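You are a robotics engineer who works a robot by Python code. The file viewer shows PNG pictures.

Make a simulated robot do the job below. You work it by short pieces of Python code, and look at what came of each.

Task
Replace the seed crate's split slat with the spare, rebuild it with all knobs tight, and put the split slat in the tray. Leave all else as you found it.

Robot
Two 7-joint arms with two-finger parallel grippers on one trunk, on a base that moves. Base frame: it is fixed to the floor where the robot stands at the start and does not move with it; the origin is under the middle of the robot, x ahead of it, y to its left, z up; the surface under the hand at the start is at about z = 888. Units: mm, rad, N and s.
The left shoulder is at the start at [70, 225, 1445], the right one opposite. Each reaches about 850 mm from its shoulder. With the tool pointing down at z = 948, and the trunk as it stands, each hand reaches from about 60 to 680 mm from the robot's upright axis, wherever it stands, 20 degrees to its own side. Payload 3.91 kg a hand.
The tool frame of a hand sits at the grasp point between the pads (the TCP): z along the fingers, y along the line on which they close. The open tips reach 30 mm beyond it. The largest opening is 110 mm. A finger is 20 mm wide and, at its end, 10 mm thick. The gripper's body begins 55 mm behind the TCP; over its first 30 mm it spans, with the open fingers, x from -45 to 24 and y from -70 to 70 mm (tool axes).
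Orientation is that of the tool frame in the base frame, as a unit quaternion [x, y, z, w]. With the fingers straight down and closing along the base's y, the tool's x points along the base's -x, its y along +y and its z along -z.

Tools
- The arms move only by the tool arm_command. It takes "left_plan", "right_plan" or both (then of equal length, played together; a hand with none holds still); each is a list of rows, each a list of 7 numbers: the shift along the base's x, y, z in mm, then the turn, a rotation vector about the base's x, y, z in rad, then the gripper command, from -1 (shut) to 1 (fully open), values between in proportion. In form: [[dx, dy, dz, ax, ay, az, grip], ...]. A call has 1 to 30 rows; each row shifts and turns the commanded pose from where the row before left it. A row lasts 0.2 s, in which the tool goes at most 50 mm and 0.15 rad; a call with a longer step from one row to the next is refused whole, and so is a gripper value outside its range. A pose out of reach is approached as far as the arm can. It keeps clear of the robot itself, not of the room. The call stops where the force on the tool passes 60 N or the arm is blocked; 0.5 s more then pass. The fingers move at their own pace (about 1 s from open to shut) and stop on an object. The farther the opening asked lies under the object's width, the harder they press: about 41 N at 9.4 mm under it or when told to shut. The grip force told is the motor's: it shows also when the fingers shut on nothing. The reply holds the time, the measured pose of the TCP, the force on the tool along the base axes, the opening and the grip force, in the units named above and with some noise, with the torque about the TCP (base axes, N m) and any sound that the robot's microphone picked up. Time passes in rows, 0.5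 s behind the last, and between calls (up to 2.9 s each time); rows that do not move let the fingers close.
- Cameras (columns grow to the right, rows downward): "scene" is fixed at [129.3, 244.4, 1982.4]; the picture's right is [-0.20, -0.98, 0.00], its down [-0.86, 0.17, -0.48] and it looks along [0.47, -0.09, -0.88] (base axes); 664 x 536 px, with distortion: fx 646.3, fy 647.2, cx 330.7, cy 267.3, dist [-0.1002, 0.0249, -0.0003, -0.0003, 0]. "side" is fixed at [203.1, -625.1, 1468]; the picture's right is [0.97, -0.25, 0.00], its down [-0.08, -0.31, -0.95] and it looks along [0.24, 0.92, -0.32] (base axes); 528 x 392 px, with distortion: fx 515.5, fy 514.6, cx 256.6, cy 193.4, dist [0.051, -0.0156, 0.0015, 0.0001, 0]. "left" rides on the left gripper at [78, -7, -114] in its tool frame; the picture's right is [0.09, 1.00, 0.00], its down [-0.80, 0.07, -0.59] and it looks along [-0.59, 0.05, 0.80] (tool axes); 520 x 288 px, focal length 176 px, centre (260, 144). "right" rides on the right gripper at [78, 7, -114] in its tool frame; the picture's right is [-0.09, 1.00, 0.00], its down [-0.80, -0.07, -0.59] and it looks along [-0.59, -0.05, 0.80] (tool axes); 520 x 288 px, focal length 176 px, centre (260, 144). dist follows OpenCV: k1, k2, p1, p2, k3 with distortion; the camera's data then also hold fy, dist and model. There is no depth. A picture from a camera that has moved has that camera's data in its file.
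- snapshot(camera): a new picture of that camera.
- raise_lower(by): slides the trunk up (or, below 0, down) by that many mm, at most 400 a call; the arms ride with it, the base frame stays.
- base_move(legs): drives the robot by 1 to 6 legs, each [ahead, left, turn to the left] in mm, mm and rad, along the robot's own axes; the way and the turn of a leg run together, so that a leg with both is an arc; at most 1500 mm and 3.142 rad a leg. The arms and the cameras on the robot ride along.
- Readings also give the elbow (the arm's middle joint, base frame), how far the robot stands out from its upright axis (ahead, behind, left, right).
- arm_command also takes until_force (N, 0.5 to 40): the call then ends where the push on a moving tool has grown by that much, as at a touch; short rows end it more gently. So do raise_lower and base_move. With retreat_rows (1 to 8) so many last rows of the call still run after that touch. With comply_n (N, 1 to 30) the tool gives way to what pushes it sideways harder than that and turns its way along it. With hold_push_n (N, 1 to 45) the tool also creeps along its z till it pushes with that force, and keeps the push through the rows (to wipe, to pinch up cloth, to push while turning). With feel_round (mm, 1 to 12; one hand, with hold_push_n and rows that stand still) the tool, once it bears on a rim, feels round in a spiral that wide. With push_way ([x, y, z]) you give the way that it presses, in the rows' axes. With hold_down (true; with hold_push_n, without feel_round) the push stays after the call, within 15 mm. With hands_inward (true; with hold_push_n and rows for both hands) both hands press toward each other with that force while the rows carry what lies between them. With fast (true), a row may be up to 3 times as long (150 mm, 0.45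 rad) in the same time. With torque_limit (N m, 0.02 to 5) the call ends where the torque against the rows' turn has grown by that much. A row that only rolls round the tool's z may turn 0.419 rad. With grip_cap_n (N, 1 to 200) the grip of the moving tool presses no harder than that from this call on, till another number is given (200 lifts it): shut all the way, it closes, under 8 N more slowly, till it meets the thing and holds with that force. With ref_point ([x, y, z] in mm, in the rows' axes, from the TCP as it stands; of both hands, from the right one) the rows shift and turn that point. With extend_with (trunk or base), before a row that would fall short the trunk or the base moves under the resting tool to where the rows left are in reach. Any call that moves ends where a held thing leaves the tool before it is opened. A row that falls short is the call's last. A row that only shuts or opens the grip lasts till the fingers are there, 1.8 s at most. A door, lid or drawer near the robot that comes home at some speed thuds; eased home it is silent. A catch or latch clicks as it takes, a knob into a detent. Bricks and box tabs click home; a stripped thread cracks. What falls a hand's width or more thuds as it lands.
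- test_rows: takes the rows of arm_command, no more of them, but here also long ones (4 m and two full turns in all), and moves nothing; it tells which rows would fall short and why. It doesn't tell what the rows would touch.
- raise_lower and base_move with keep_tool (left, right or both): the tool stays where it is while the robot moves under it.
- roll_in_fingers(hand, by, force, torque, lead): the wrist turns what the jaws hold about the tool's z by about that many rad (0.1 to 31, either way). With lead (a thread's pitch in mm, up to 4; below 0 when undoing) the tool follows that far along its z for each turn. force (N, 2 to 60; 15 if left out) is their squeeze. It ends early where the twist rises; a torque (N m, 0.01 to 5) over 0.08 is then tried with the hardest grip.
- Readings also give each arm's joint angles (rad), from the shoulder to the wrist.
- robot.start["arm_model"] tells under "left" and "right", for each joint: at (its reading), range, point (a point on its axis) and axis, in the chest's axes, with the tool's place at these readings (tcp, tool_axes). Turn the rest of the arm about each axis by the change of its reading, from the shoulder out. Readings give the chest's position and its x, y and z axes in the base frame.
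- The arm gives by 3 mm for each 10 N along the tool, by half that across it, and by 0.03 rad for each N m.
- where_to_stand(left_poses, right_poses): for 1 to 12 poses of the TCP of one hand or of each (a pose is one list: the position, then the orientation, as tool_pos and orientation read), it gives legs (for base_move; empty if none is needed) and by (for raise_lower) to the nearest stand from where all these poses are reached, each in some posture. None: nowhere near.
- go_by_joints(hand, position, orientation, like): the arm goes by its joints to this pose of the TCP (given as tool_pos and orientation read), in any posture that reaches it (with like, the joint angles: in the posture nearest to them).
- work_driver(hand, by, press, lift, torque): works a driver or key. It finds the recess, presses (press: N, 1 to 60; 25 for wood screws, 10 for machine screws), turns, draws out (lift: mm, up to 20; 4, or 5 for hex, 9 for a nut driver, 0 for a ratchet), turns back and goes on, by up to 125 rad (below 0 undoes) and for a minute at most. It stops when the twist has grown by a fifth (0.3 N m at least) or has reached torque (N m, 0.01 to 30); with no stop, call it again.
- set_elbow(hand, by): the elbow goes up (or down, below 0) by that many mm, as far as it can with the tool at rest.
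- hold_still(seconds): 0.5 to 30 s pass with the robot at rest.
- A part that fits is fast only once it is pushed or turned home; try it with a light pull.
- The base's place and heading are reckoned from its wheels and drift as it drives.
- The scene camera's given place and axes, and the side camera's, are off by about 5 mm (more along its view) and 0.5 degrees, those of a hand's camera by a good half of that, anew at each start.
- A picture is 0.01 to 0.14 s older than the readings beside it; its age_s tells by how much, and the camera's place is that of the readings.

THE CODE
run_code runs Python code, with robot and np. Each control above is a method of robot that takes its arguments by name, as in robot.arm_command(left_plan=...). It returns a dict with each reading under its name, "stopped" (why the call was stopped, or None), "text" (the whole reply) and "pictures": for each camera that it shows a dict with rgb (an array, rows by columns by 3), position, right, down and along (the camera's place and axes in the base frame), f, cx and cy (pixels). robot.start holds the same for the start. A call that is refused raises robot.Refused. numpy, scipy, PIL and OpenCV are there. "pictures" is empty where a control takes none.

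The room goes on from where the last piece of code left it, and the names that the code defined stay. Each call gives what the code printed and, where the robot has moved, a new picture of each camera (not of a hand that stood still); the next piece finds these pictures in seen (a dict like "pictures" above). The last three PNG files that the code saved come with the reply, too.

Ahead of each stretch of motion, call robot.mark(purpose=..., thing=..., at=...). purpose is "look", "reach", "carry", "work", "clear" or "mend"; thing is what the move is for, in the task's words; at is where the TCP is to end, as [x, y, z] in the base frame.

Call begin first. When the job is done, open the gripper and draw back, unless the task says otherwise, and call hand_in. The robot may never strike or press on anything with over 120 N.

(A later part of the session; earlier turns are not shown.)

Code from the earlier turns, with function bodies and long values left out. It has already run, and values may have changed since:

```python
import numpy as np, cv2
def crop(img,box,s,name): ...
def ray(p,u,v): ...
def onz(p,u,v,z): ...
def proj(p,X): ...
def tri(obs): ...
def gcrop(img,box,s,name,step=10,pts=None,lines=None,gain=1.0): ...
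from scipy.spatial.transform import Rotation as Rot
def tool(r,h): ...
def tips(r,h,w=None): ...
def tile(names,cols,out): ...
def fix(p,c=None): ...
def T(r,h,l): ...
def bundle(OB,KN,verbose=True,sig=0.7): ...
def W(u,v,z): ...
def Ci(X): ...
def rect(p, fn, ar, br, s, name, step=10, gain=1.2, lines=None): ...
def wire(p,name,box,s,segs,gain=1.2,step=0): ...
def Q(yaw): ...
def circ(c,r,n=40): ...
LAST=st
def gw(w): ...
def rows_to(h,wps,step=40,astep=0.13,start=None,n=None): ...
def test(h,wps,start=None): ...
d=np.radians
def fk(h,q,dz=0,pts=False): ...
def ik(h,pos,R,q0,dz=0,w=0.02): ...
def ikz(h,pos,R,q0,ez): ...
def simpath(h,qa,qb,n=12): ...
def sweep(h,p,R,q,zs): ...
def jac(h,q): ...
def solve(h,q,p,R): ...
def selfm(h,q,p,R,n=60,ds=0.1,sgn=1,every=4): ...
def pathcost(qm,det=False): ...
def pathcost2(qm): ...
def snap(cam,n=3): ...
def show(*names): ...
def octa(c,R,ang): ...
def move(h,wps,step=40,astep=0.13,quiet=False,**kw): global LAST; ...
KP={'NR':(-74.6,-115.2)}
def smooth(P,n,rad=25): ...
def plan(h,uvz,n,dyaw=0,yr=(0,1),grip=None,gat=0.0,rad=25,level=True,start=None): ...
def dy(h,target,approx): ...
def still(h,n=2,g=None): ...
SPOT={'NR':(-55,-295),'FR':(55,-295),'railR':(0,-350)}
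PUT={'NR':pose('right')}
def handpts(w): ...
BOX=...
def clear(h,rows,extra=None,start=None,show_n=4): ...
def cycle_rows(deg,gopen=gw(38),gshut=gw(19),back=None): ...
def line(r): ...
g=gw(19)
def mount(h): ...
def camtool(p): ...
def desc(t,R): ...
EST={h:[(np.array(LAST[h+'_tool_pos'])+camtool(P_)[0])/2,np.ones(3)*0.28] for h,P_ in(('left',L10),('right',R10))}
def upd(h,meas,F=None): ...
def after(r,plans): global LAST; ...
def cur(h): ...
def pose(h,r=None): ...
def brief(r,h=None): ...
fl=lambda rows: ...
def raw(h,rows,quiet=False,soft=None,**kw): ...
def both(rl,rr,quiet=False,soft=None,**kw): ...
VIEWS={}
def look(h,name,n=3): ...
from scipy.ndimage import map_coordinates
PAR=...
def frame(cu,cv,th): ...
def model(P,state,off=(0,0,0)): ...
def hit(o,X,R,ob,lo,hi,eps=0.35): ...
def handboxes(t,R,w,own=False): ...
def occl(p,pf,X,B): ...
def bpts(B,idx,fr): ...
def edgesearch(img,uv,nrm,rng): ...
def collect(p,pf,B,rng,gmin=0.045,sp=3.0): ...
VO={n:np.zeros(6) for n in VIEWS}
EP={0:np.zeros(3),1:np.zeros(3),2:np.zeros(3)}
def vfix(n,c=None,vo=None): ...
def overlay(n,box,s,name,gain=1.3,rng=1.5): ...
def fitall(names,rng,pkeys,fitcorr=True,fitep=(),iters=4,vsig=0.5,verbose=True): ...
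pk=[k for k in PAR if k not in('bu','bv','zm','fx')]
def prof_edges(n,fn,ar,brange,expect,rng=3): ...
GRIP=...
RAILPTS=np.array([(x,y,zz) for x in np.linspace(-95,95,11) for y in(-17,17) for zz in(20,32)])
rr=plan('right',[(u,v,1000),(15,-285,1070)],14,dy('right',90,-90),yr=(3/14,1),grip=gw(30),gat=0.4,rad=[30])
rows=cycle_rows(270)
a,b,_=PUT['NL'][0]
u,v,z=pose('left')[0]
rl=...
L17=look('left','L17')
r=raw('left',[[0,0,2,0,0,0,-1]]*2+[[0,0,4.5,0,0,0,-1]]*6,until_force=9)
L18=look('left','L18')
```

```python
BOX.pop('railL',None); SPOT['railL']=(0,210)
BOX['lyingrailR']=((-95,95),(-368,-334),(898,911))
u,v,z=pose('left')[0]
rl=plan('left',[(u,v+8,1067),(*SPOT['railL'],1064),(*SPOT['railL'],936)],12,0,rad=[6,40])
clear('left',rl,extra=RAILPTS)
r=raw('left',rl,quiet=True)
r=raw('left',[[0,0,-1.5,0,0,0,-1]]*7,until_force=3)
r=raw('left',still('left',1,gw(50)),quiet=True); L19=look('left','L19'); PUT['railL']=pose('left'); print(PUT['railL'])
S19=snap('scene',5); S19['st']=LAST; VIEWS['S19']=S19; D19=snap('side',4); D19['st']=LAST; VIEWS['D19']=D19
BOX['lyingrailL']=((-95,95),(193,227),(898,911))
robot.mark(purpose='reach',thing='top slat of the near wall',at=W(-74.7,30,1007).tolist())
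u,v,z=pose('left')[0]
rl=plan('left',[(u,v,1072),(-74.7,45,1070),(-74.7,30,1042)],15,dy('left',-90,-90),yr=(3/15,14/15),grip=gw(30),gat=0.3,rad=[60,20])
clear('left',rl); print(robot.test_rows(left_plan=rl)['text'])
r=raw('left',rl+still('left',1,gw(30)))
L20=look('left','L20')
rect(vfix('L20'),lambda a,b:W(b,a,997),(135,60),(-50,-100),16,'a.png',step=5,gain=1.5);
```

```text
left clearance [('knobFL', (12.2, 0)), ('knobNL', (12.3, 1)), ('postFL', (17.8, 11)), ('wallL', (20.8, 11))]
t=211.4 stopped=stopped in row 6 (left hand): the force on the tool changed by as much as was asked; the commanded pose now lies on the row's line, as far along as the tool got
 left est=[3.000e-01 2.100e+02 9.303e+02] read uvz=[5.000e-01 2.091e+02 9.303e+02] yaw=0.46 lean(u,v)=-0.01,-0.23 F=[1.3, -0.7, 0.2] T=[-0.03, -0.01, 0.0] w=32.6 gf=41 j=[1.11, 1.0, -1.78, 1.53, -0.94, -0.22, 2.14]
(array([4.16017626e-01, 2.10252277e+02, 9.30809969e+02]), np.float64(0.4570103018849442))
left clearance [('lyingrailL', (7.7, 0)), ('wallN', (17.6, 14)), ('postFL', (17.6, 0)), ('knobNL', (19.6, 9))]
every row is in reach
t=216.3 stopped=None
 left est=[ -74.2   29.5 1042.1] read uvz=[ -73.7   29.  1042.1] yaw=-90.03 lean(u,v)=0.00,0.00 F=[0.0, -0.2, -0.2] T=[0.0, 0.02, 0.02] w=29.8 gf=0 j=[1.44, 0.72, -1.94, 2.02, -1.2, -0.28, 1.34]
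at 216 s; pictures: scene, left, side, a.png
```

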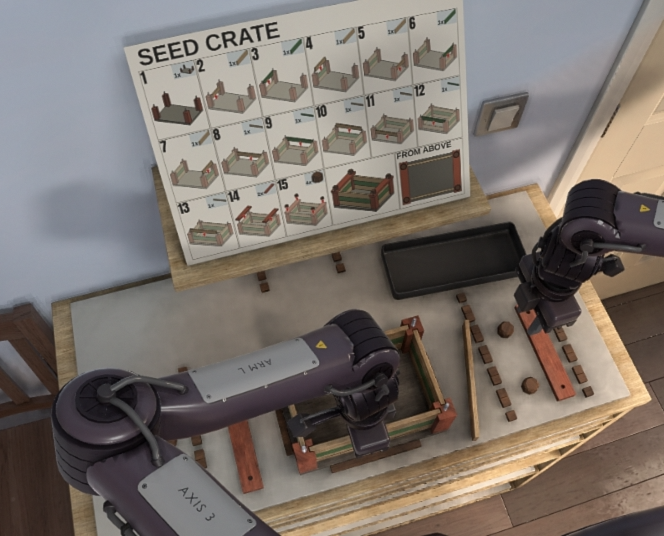

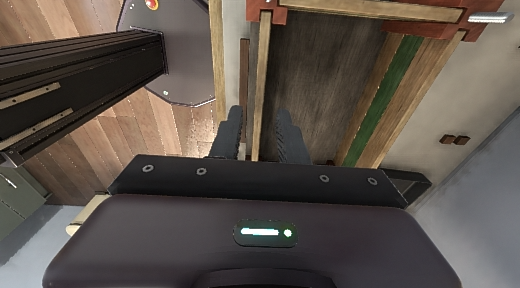

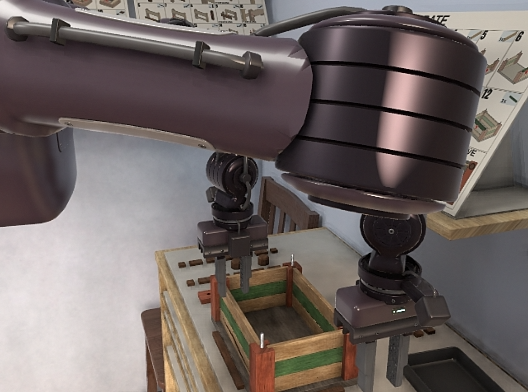

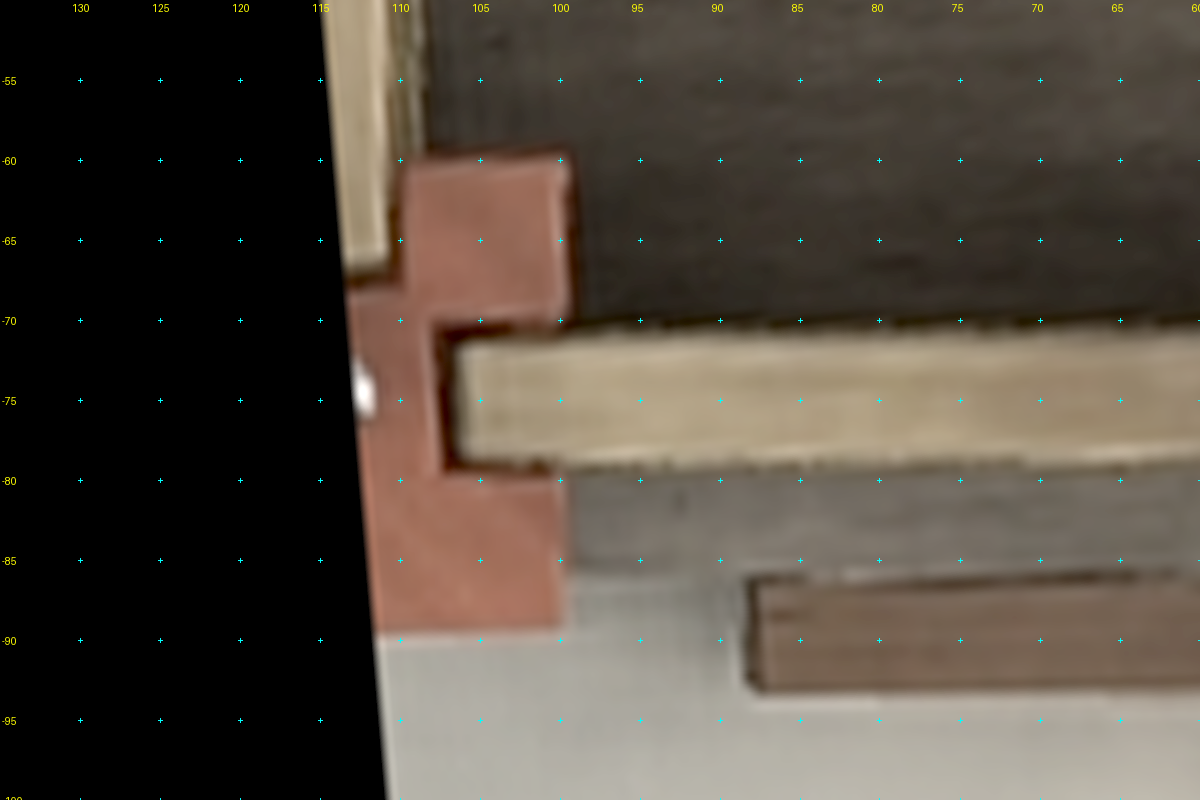

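```python
def tag(n,state,ep):
    VIEWS[n]['state']=set(state); VIEWS[n]['ep']=ep; VO.setdefault(n,np.zeros(6)); EP.setdefault(ep,EP[max(EP)].copy())
NOR={'n0','n1','n2','spare'}
held=lambda p,lo,hi:[(camtool(p)[1].as_matrix(),camtool(p)[0],np.array(lo,float),np.array(hi,float))]
tag('R12',NOR|{'rL','NL'},2); VIEWS['R12']['extra']=held(VIEWS['R12'],(-99,-20,16),(99,20,36))
tag('R13',NOR|{'rL','NL'},2); VIEWS['R13']['extra']=held(VIEWS['R13'],(-99,-20,16),(99,20,36))
tag('R14',NOR|{'rL','NL'},2); VIEWS['R14']['extra']=held(VIEWS['R14'],(-99,-20,16),(99,20,36))
tag('R15',NOR|{'rL'},3); tag('L15',NOR|{'rL'},3); tag('L16',NOR|{'rL'},3)
for n in('L17','L18','L19'): tag(n,NOR,3); VIEWS[n]['extra']=held(VIEWS[n],(-99,-20,16),(99,20,36))
for n in('S19','D19','L20'): tag(n,NOR,3)
names=[n for n in VIEWS if 'ep' in VIEWS[n]]
fitall(names,2.5,pk,fitep=(1,2,3),iters=2,verbose=False)
fitall(names,1.5,pk,fitep=(1,2,3),iters=2)
overlay('L20',(200,0,520,170),4.5,'a.png'); overlay('D19',(160,240,400,392),6,'b.png'); overlay('S19',(250,290,490,490),6,'c.png')
```

```text
{'cu': 1.24, 'cv': 0.43, 'cth': 0.02, 'su': 74.86, 'sv': 114.87, 'ph': 14.71, 'zf': 912.77, 'zp': 996.76, 'zr': 1008.86, 'rl': 94.55, 'rw': 16.85, 't': 3.75, 'zb': 905.38, 'Ru': -83.77, 'Rv': -244.4, 'Rth': -0.05, 'Rd': 149.79, 'Lu': -84.24, 'Lv': 283.63, 'Lth': 0.03, 'Ld': 93.54, 'bp': 41.89, 'bg': 4.42, 'bl': 17.11, 'bw': 7.8}
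scene [ 6.4 -6.3 -6.6] [-0.25  0.02 -0.14]
side [-0.2  3.  -2.1] [-0.32  0.07  0.03]
left [0.8 1.4 2.4] [-0.08 -0.14  0.26]
right [ 0.3 -1.8  1.8] [0.04 0.01 0.36]
fing [-1.1  0.2 -0.7  0.5  0.3 -0.1  0.7  0.1 -0.2  0.1 -0.6  0.4  1.   0.7
  0.5  0.6]
R11 834 med 0.23 [ 0.4 -0.2 -0.5] [ 0.04 -0.03 -0.05]
L11 427 med 0.21 [-0.2  0.3 -0.1] [-0.01  0.02 -0.02]
R0 624 med 0.23 [-0.1  0.3  0.2] [ 0.05  0.02 -0.01]
R1 523 med 0.28 [ 0.9  0.1 -0.4] [ 0.02 -0.04 -0.06]
R2 554 med 0.18 [-0.1  0.3  0.1] [ 0.02 -0.    0.01]
R3 418 med 0.18 [-0.1  0.7  0. ] [ 0.03 -0.01  0.03]
R5 690 med 0.20 [ 0.1 -0.3  0.4] [-0.02  0.01 -0.02]
R6 252 med 0.18 [-0.4  0.3  0.4] [ 0.02  0.03 -0.02]
R7 743 med 0.20 [ 0.   0.2 -0.5] [-0.03  0.03  0.01]
R8 268 med 0.28 [ 0.2 -0.4  0.1] [-0.03  0.    0.03]
R10 168 med 0.86 [ 0.2 -1.1  0.1] [-0.05 -0.01  0.04]
L0 630 med 0.15 [-0.2  0.2 -0.4] [ 0.02  0.03 -0.05]
L7 417 med 0.18 [-0.2 -0.1  0.1] [-0.05  0.01 -0.01]
L8 493 med 0.16 [-0.6  0.1  0.1] [-0.01  0.07  0.06]
L10 264 med 0.20 [ 0.1 -0.2  0.1] [-0.03  0.    0.02]
S0 913 med 0.17  
D0 217 med 0.22  
S6 980 med 0.16  
D6 23 med 0.23  
S10 1043 med 0.20  
D10 788 med 0.24  
S11 500 med 0.17  
D11 637 med 0.24  
R12 705 med 0.19 [0.3 0.1 0.1] [ 0.02  0.02 -0.02]
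R13 825 med 0.20 [ 0.1 -0.1 -0.3] [-0.01  0.    0.04]
R14 202 med 0.26 [-0.1  0.1  0.1] [0.   0.   0.02]
R15 102 med 0.31 [-0.4  0.4  0.2] [0.04 0.03 0.02]
L15 277 med 0.25 [-0.3  0.  -0.3] [ 0.02  0.   -0.04]
L16 737 med 0.23 [-0.1  0.1 -0.2] [0.07 0.01 0.02]
L17 604 med 0.22 [-0.2 -0.1  0.3] [0.01 0.   0.01]
L18 701 med 0.20 [ 0.4 -0.3 -0.1] [-0.03 -0.04  0.  ]
L19 347 med 0.12 [-0.4 -0.5  0.5] [-0.04  0.02 -0.03]
S19 1088 med 0.17  
D19 656 med 0.23  
L20 731 med 0.27 [ 0.2  0.2 -0.2] [ 0.05  0.02 -0.  ]
{1: array([-0.62, -0.14, -0.24]), 2: array([-0.88,  0.31,  0.08]), 3: array([-0.65,  0.22,  0.31])}
at 216 s; pictures: a.png, b.png, c.png
```

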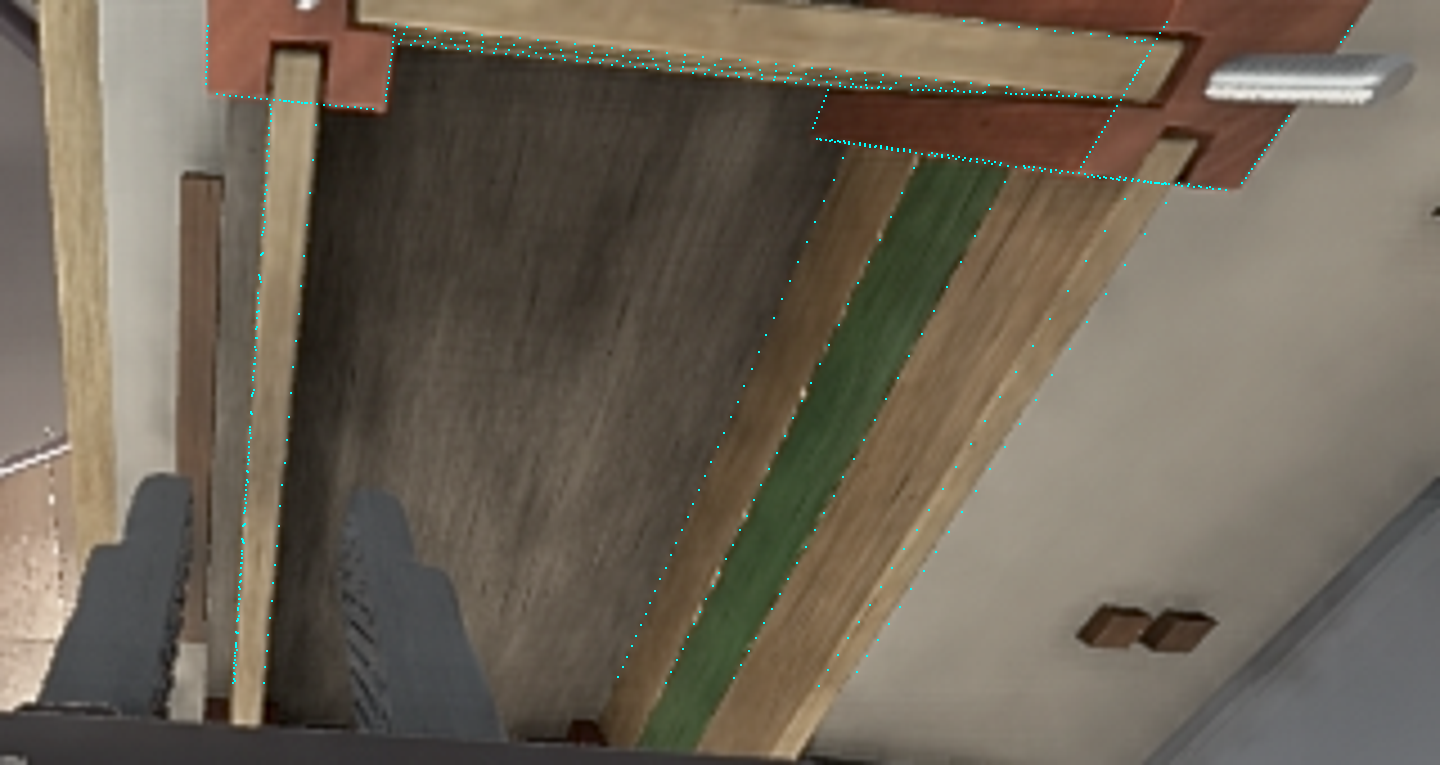

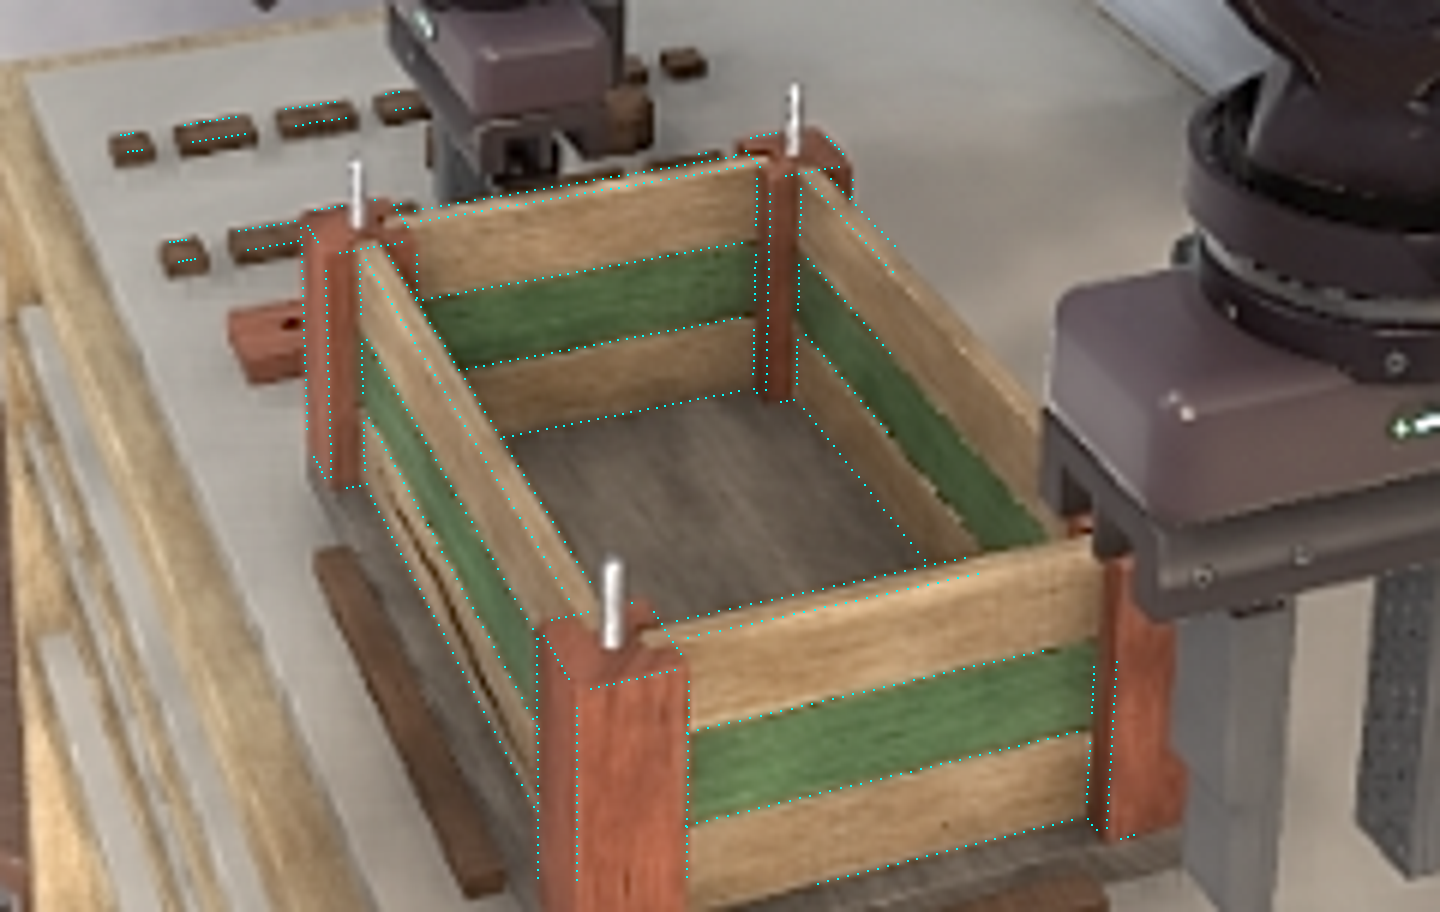

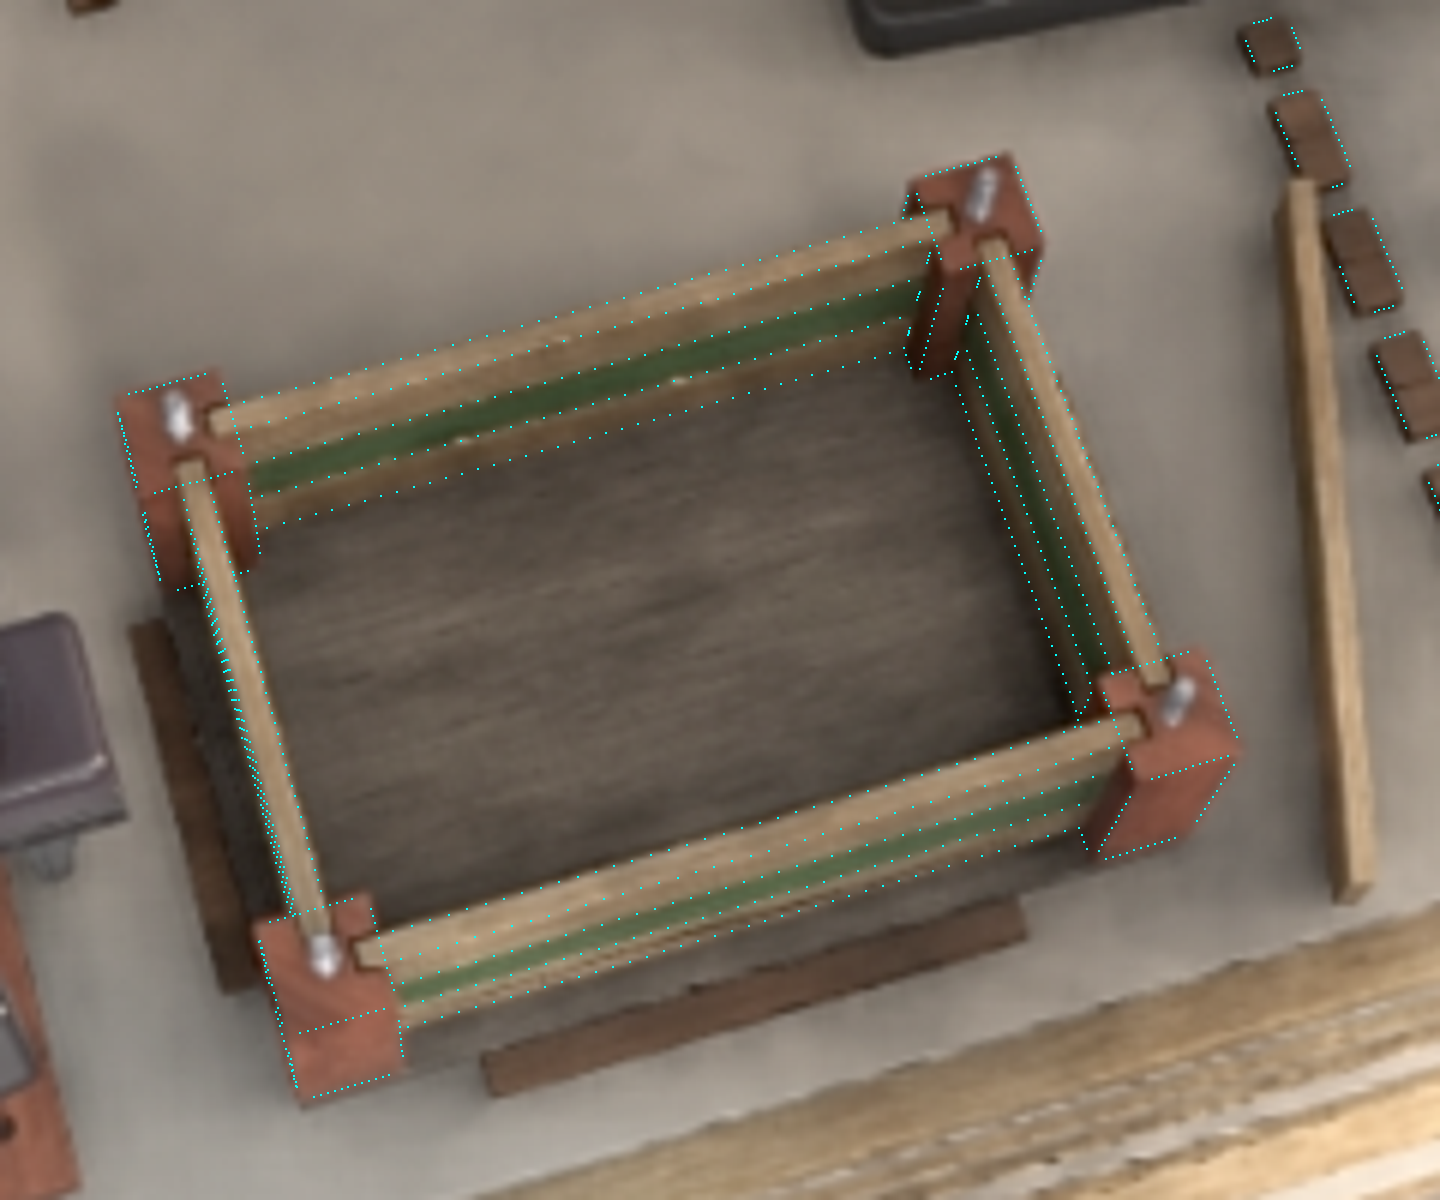

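```python
def CR(u,v,z,ep=None):
    e=EP[max(EP) if ep is None else ep]; R,o=frame(PAR['cu']+e[0],PAR['cv']+e[1],d(PAR['cth']+e[2])); return Ci(R@np.array([u,v,z],float)+o)
def CY(ep=None): return PAR['cth']+EP[max(EP) if ep is None else ep][2]
def sync(n):
    h=VIEWS[n]['cam']; EST[h][0]=EST[h][0]+VO[n][:3]; EST[h][1]=np.ones(3)*0.06; VIEWS[n]['position']=VIEWS[n]['position']+VO[n][:3]; VO[n]=np.r_[0,0,0,VO[n][3:]]
sync('L20'); print(pose('left'),CR(-74.9,30,1009),CY())
r=raw('left',plan('left',[CR(-74.9,30,1009)],4,dy('left',-90+CY(),0))+still('left',1),quiet=True)
assert np.linalg.norm(r['left_contact_force'])<5
r=raw('left',still('left',3,-1))
L21=look('left','L21'); GRIP['top']=(pose('left'),cur('left'))
robot.mark(purpose='carry',thing='top slat of the near wall',at=W(-84,400,938).tolist())
r=raw('left',[[0,0,2,0,0,0,-1]]*2+[[0,0,4.7,0,0,0,-1]]*6,until_force=8)
L22=look('left','L22'); GRIP['top_up']=(pose('left'),cur('left'))
gcrop(L21['rgb'],(230,0,310,50),10,'c0.png',gain=1.5);gcrop(L22['rgb'],(230,0,310,50),10,'c1.png',gain=1.5); tile(['c0.png','c1.png'],2,'a.png')
```

```text
(array([ -73.46909314,   29.6944657 , 1041.83455911]), np.float64(-90.03376684757188)) [ -74.47148862   30.23209287 1009.        ] 0.3227163482674235
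t=218.8 stopped=None
 left est=[ -74.9   30.4 1008.9] read uvz=[ -76.    30.9 1008.3] yaw=-89.87 lean(u,v)=0.00,0.00 F=[2.0, -0.4, -0.3] T=[0.0, -0.05, 0.04] w=6.6 gf=41 j=[1.37, 0.7, -1.97, 1.95, -1.13, -0.33, 1.29]
t=220.8 stopped=None
 left est=[ -75.2   30.6 1041.1] read uvz=[ -76.2   30.8 1043.3] yaw=-89.87 lean(u,v)=-0.16,0.01 F=[-1.9, -0.1, -0.1] T=[0.0, -0.01, -0.02] w=6.6 gf=41 j=[1.43, 0.73, -1.92, 2.02, -1.21, -0.28, 1.34]
at 221 s; pictures: scene, left, side, c0.png, c1.png, a.png
```

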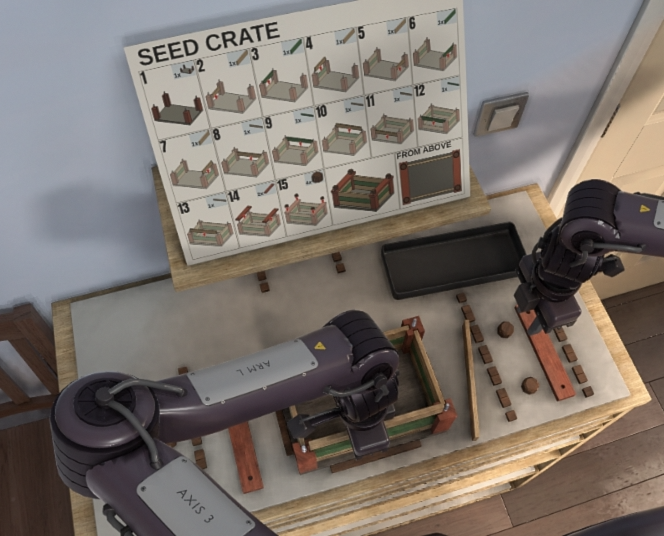

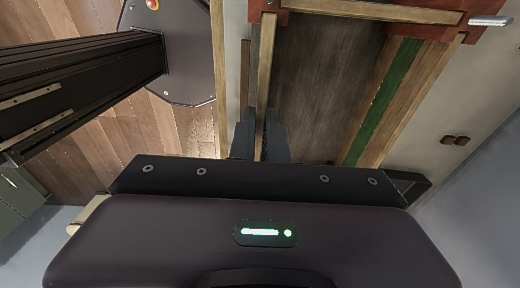

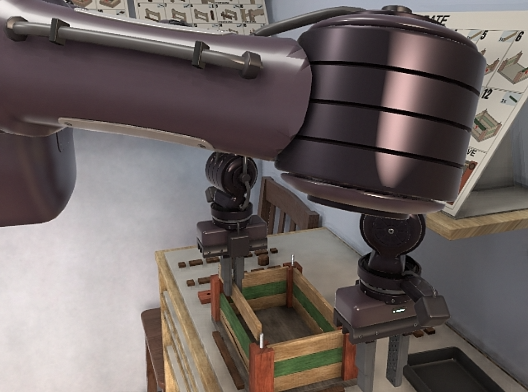

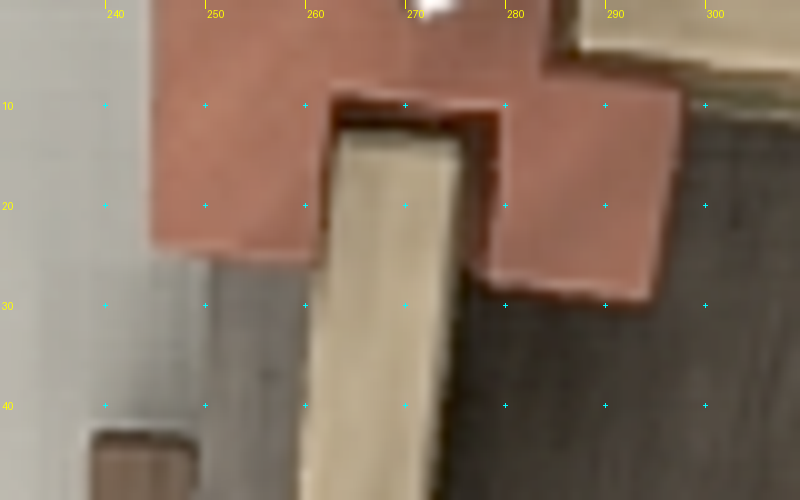

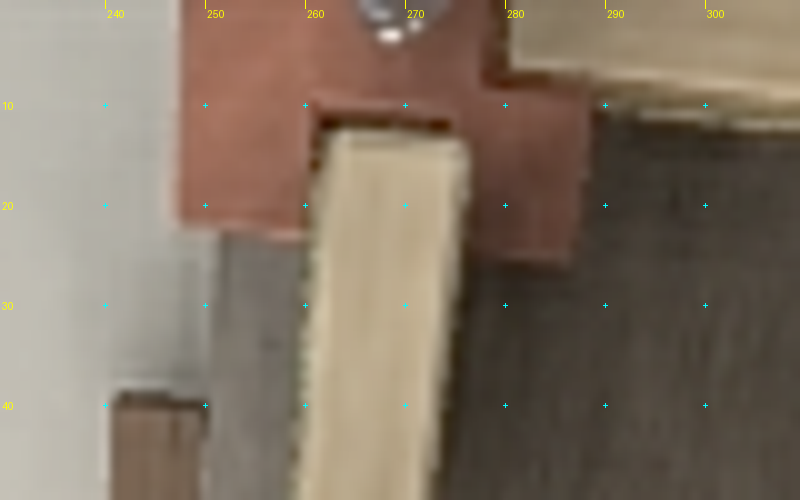

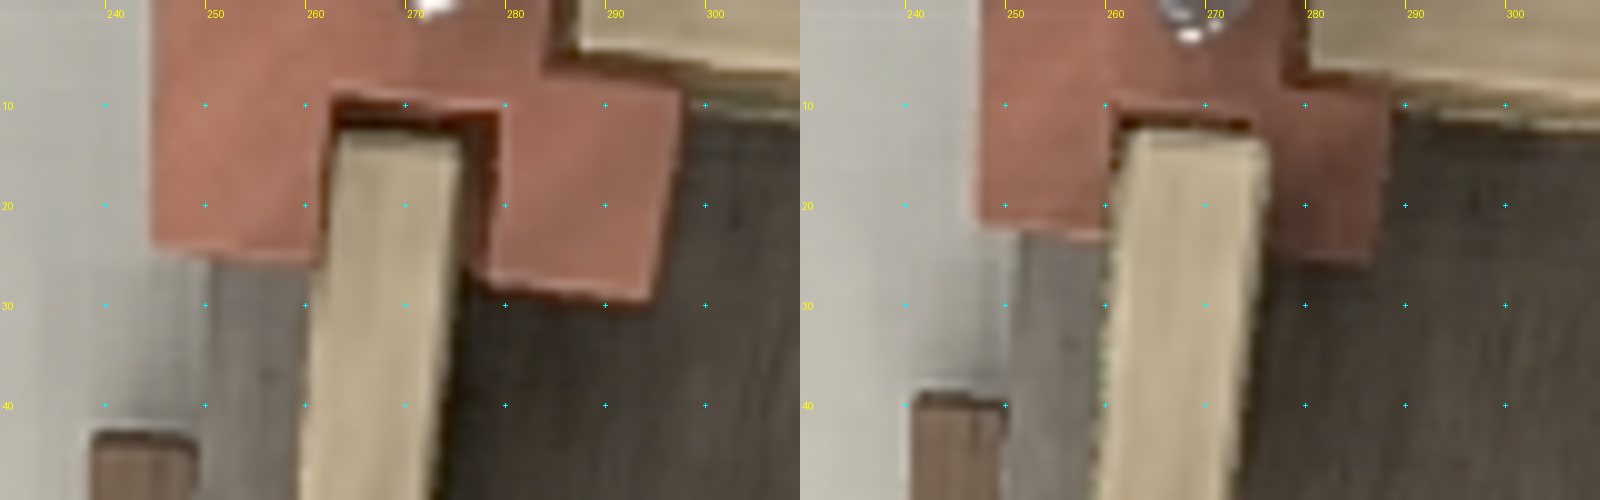

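```python
def toolcam(p):
    """hand camera expressed in its tool frame (with calibration)"""
    m,Mm=mount(p['cam']); q=dict(p); q['position']=m; q['right'],q['down'],q['along']=Mm.T
    return fix(q)
def edge1d(p,pf,fn,ar,br,expect,rng=2.5,nb=15):
    A=np.arange(ar[0],ar[1],0.05); Bv=np.linspace(*br,nb)
    X=np.array([[fn(a,b) for a in (A[0],A[-1])] for b in Bv],float); f=((A-A[0])/(A[-1]-A[0]))[None,:,None]
    X=X[:,:1]*(1-f)+X[:,1:]*f; uv=proj(pf,X.reshape(-1,3))
    I=np.stack([map_coordinates(p['rgb'][...,c].astype(float),[uv[:,1],uv[:,0]],order=3,mode='nearest') for c in range(3)],-1).reshape(nb,len(A),3).mean(0)
    gI=np.linalg.norm(I[12:]-I[:-12],axis=1); A2=A[6:-6]; out=[]
    for e in expect:
        m=np.abs(A2-e)<rng; out.append(round(float(A2[m][gI[m].argmax()]),2))
    return out
def inhand(p,ztop=12,xe=76,hw=4,xs=((62,72),(45,55),(30,40),(14,22))):
    pf=toolcam(p); out=[]
    for br in xs:
        e=edge1d(p,pf,lambda a,b:(b,a,ztop),(-hw-6,hw+6),br,(-hw,hw),2); out.append((np.mean(br),np.mean(e),e[1]-e[0]))
    out=np.array(out); k=np.polyfit(out[:,0],out[:,1],1)
    x=edge1d(p,pf,lambda a,b:(a,b,ztop),(xe-8,min(xe+6,84)),(-2.5,2.5),(xe,),4)[0] if xe else None
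    print('in hand: centre line',out[:,1].round(2),'widths',out[:,2].round(2),'y0=%.2f slope=%.2f deg'%(k[1],np.degrees(k[0])),'end x',x)
    return k,x
inhand(L21); inhand(L22)
for n,stt in(('L21',{'n0','n1','spare'}),('L22',{'n0','n1','spare'})):
    tag(n,stt,3); VIEWS[n]['extra']=held(VIEWS[n],(-140,-6,9),(79,6,43))
fitall(['L21','L22'],2,[],fitcorr=False,iters=2,vsig=1.0); fitall(['L21','L22'],1.5,[],fitcorr=False,iters=2,vsig=1.0)
def rel(n,ep=None):
    """tool pose relative to the crate's own frame, as the picture shows it"""
    p=VIEWS[n]; t,R=camtool(p); t=t+VO[n][:3]; R=Rot.from_rotvec(VO[n][3:])*R
    e=EP[p['ep'] if ep is None else ep]; Rc,o=frame(PAR['cu']+e[0],PAR['cv']+e[1],d(PAR['cth']+e[2]))
    A=Rc.T@R.as_matrix(); tt=Rc.T@(t-o)
    print(n,'tcp in crate',tt.round(2),'yaw %.2f lean %.2f %.2f'%(np.degrees(np.arctan2(-A[0,1],A[1,1])),np.degrees(A[0,2]),np.degrees(A[1,2])))
    return tt,A
for n in('L20','L21','L22'): rel(n)
overlay('L22',(200,0,520,170),4.5,'a.png')
```

```text
in hand: centre line [-0.5  -0.23 -0.25 -0.22] widths [7.6  7.95 8.2  6.35] y0=-0.09 slope=-0.29 deg end x 77.55
in hand: centre line [-0.4  -0.3  -0.25 -0.77] widths [8.3  8.3  8.3  7.15] y0=-0.72 slope=0.38 deg end x 76.2
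{}
L21 476 med 0.39 [-0.3  0.4 -0.8] [0.03 0.01 0.08]
L22 504 med 0.52 [0.3 0.5 0.7] [-0.   -0.02  0.09]
{}
{}
L21 481 med 0.38 [-0.3  0.4 -0.9] [0.03 0.01 0.08]
L22 503 med 0.46 [0.3 0.6 0.7] [ 0.02 -0.02  0.07]
{}
L20 tcp in crate [ -73.9    29.46 1041.83] yaw -90.26 lean -0.00 0.05
L21 tcp in crate [ -75.68   30.72 1007.75] yaw -90.17 lean 0.02 0.08
L22 tcp in crate [ -75.24   30.73 1041.97] yaw -90.16 lean -0.01 0.05
at 221 s; pictures: a.png
```

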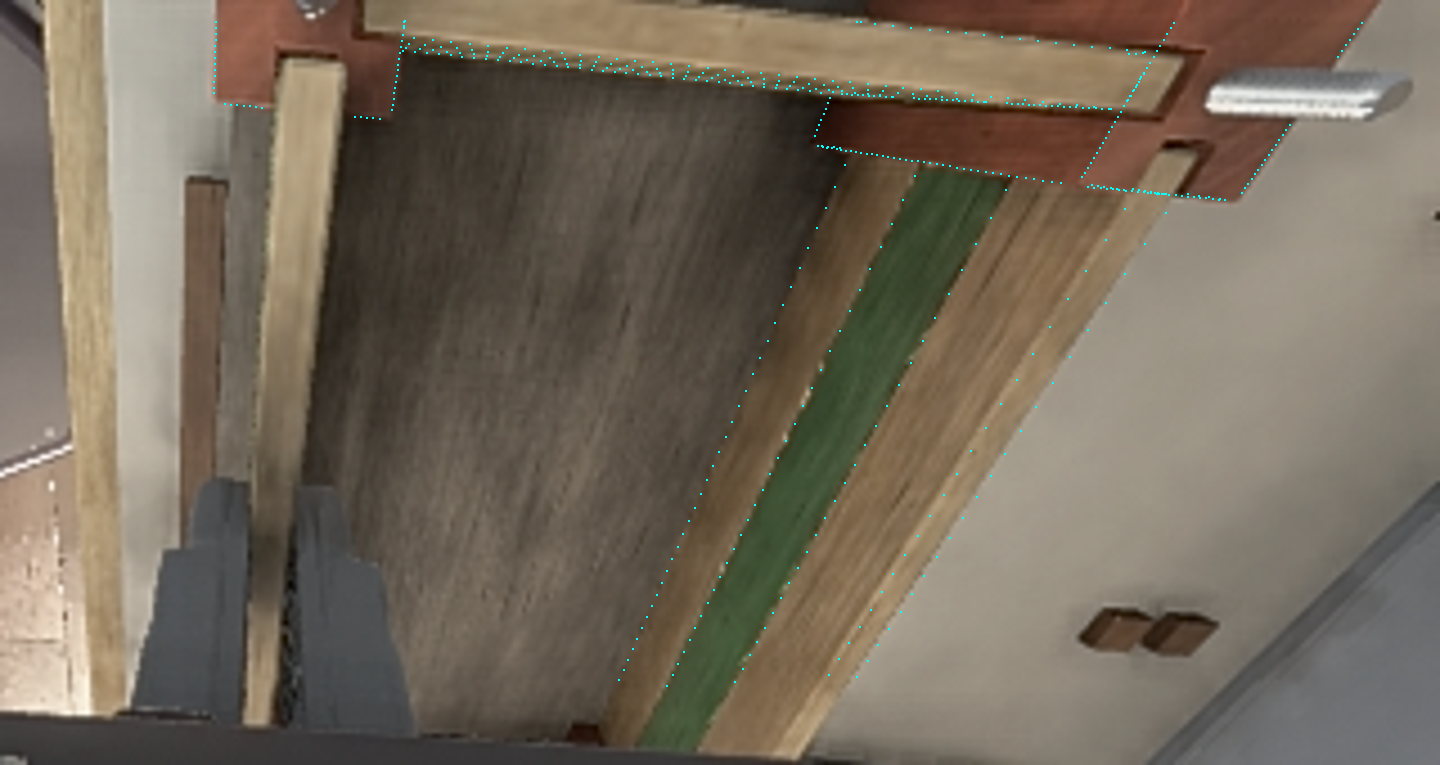

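```python
SLATPTS=np.array([(x,y,zz) for x in np.linspace(-137,77,36) for y in(-4,4) for zz in(12,26,40)])
BOX['wallN']=((-79,-71),(-100,100),(898,969))
u,v,z=pose('left')[0]
rl=plan('left',[(u,v,1078),(-84,398,1078),(-84,398,950)],18,dy('left',-90,0),rad=[14,50])
clear('left',rl,extra=SLATPTS,show_n=6); print(robot.test_rows(left_plan=rl)['text'])
```

```text
left clearance [('knobNL', (4.6, 0)), ('knobNR', (5.5, 0)), ('postNR', (11.4, 0)), ('postNL', (11.4, 0)), ('wallR', (16.4, 0)), ('wallL', (16.5, 0))]
every row is in reach
at 221 s; pictures: scene, side
```

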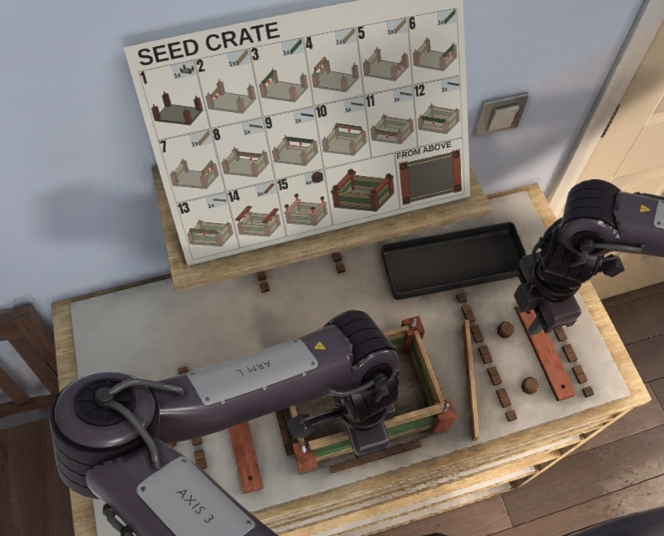

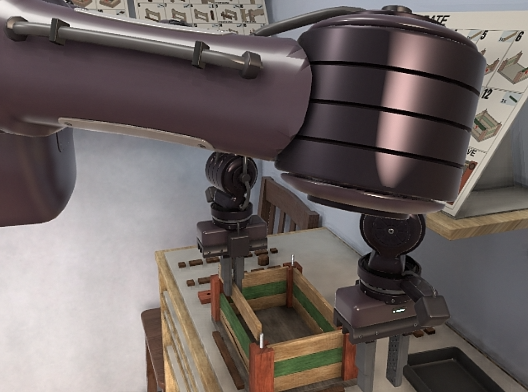

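```python
def advance(h,rows,start=None):
    p,R,g_=cur(h) if start is None else start
    for q in rows: p=p+np.array(q[:3]); R=Rot.from_rotvec(q[3:6])*R; g_=q[6]
    return [p,R,g_]
up=[[0,0,10,0,0,0,-1],[0,0,13,0,0,0,-1],[0,0,10,0,0,0,-1]]
rl=up+plan('left',[(u-2,v+10,1083),(-84,398,1083),(-84,398,950)],16,dy('left',-90,0),rad=[6,50],start=advance('left',up))
clear('left',rl[3:],extra=SLATPTS,start=advance('left',up))
r=raw('left',rl+still('left',1))
L23=look('left','L23'); tag('L23',{'n0','n1','spare'},3); VIEWS['L23']['extra']=held(VIEWS['L23'],(-140,-6,9),(79,6,43))
fitall(['L23'],2.5,[],fitcorr=False,iters=2,vsig=0.8,verbose=False); fitall(['L23'],1.5,[],fitcorr=False,iters=2,vsig=0.8)
overlay('L23',(200,0,520,170),4.5,'a.png'); inhand(L23)
```

```text
left clearance [('knobNL', (16.6, 0)), ('knobNR', (21.0, 0)), ('lyingrailL', (34.0, 15)), ('postNR', (40.6, 0))]
t=225.8 stopped=None
 left est=[-86.2 397.7 949.6] read uvz=[-87.2 397.5 949.4] yaw=-89.95 lean(u,v)=0.40,-0.10 F=[0.6, 0.5, -1.0] T=[-0.01, 0.05, 0.0] w=6.6 gf=41 j=[1.32, 1.45, -2.13, 1.56, -0.75, -0.02, 0.2]
{}
L23 127 med 0.20 [ 0.2  0.3 -0.3] [ 0.01  0.   -0.  ]
{}
in hand: centre line [-0.6  -0.7  -0.2  -0.67] widths [7.5  7.5  6.3  7.35] y0=-0.48 slope=-0.08 deg end x 75.45
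at 226 s; pictures: scene, left, side, a.png
```

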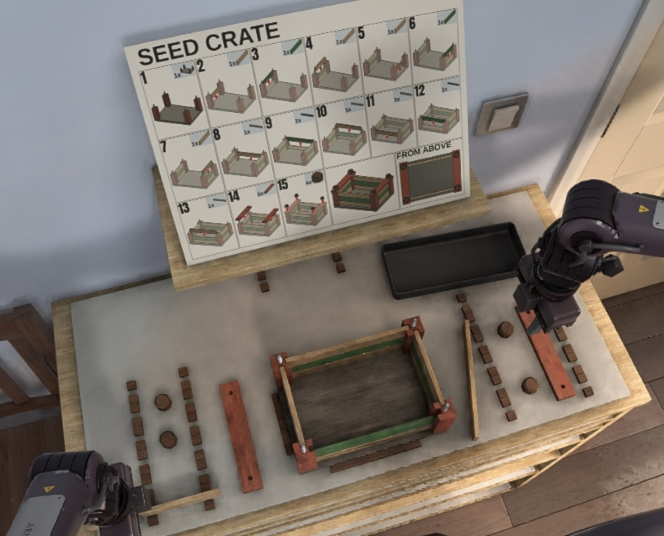

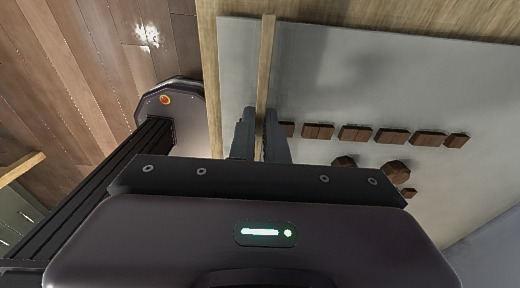

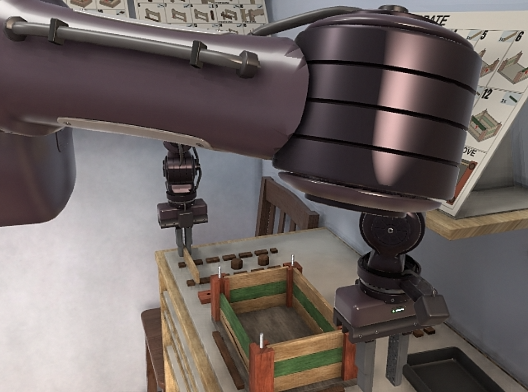

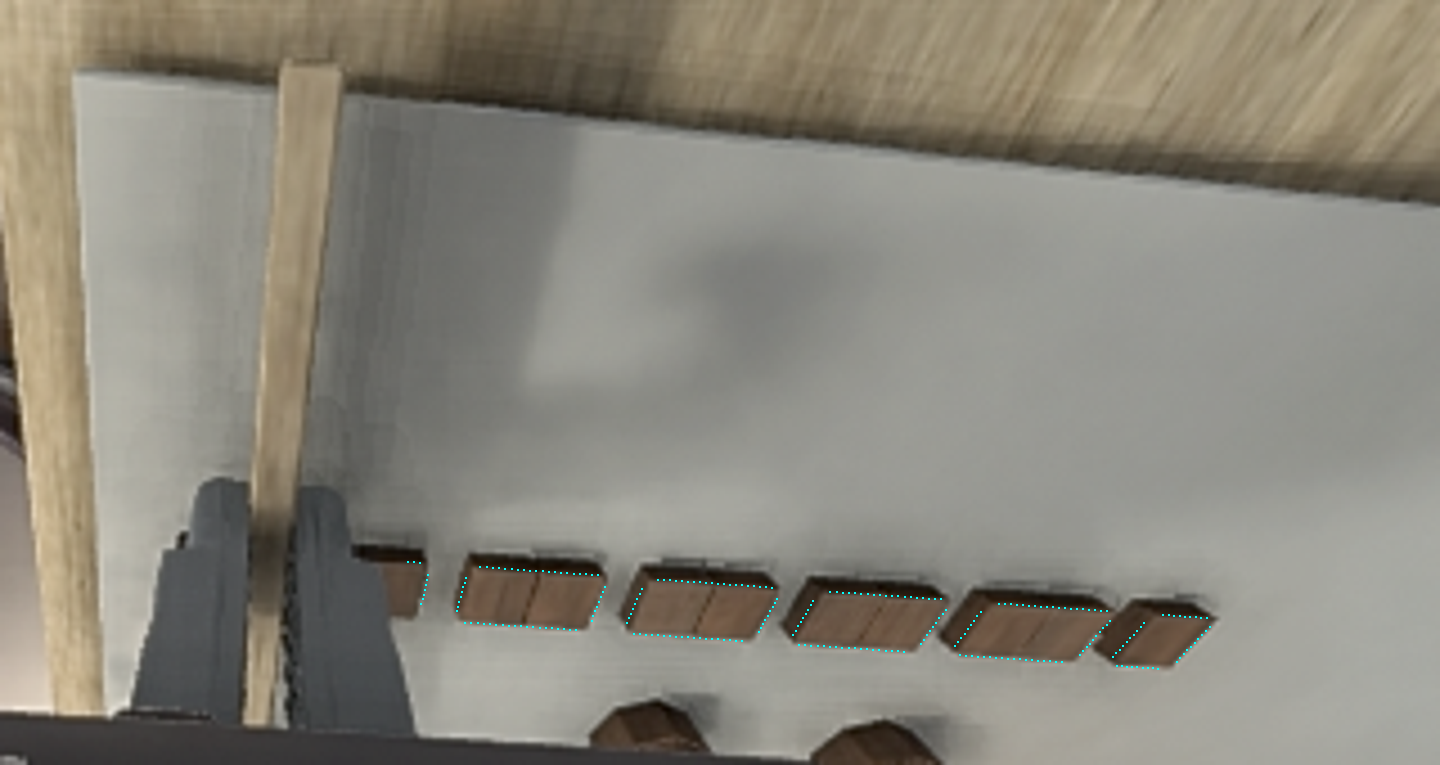

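```python
sync('L23'); print(pose('left'))
rl=plan('left',[(-83.8,398,948)],2,dy('left',-90,0))+[[0,0,-2,0,0,0,-1]]*8
r=raw('left',rl,until_force=3)
```

```text
(array([-85.55103942, 398.41432791, 949.22384685]), np.float64(-89.94902821627645))
t=227.5 stopped=stopped in row 6 (left hand): the force on the tool changed by as much as was asked; the commanded pose now lies on the row's line, as far along as the tool got
 left est=[-84.  397.8 946.2] read uvz=[-84.1 396.2 946.2] yaw=-90.03 lean(u,v)=-0.25,-0.07 F=[0.3, 0.5, 0.4] T=[0.02, 0.0, -0.02] w=6.6 gf=41 j=[1.31, 1.43, -2.13, 1.54, -0.75, -0.02, 0.2]
at 228 s; pictures: scene, left, side
```

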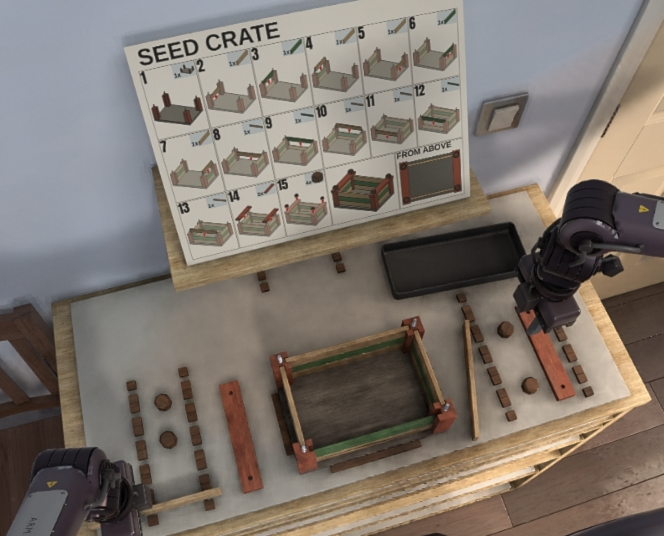

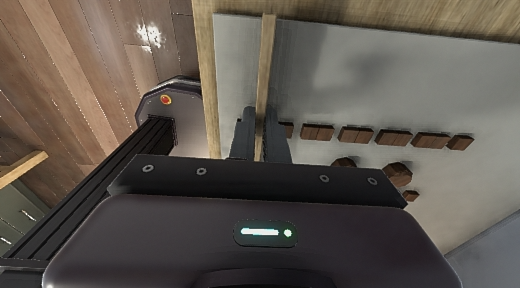

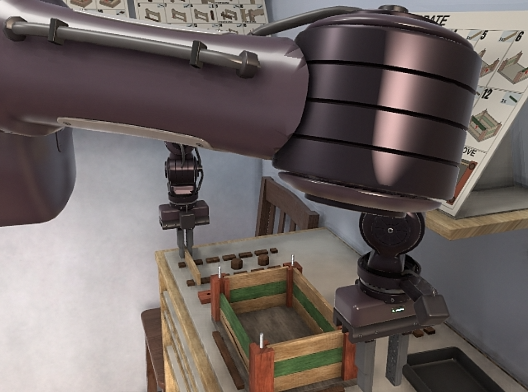

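```python
L24=look('left','L24',4); tag('L24',{'n0','n1','spare'},3); VIEWS['L24']['extra']=held(VIEWS['L24'],(-140,-6,9),(79,6,43))
fitall(['L24'],2.5,[],fitcorr=False,iters=2,vsig=0.8,verbose=False); fitall(['L24'],1.5,[],fitcorr=False,iters=2,vsig=0.8)
t,R=camtool(L24); print(desc(t+VO['L24'][:3],R)); inhand(L24)
S24=snap('scene',6); S24['st']=LAST; D24=snap('side',6); D24['st']=LAST; VIEWS['S24']=S24; VIEWS['D24']=D24
tag('S24',{'n0','n1','spare'},3); tag('D24',{'n0','n1','spare'},3)
rect(vfix('S24'),lambda a,b:W(b,a,933.5),(400,240),(-50,-110),9,'a.png',step=10,gain=1.3,lines=[[(400,-84.24+k),(240,-84.24+k)] for k in(-4,4)]);
gcrop(D24['rgb'],(160,225,230,295),14,'b.png',step=0,gain=1.3)
rect(vfix('L24'),lambda a,b:W(a,b,905.4),(-120,60),(400,355),8,'c.png',step=10,gain=1.5)
for br in((275,290),(300,320),(340,360)): print(br,edge1d(S24,vfix('S24'),lambda a,b:W(a,b,933.5),(-100,-70),br,(-88,-80),2.5))
```

```text
{}
L24 128 med 0.21 [ 0.2 -0.2  0.3] [-0.01 -0.02 -0.01]
{}
uvz=[-83.7 397.4 946.3] yaw=-89.87 lean(u,v)=-0.23,-0.02
in hand: centre line [-0.5  -0.63 -0.65 -0.62] widths [7.6  7.55 7.5  7.45] y0=-0.71 slope=0.14 deg end x 75.45
(275, 290) [-87.05, -78.9]
(300, 320) [-86.9, -79.3]
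(340, 360) [-87.3, -79.6]
at 228 s; pictures: a.png, b.png, c.png
```

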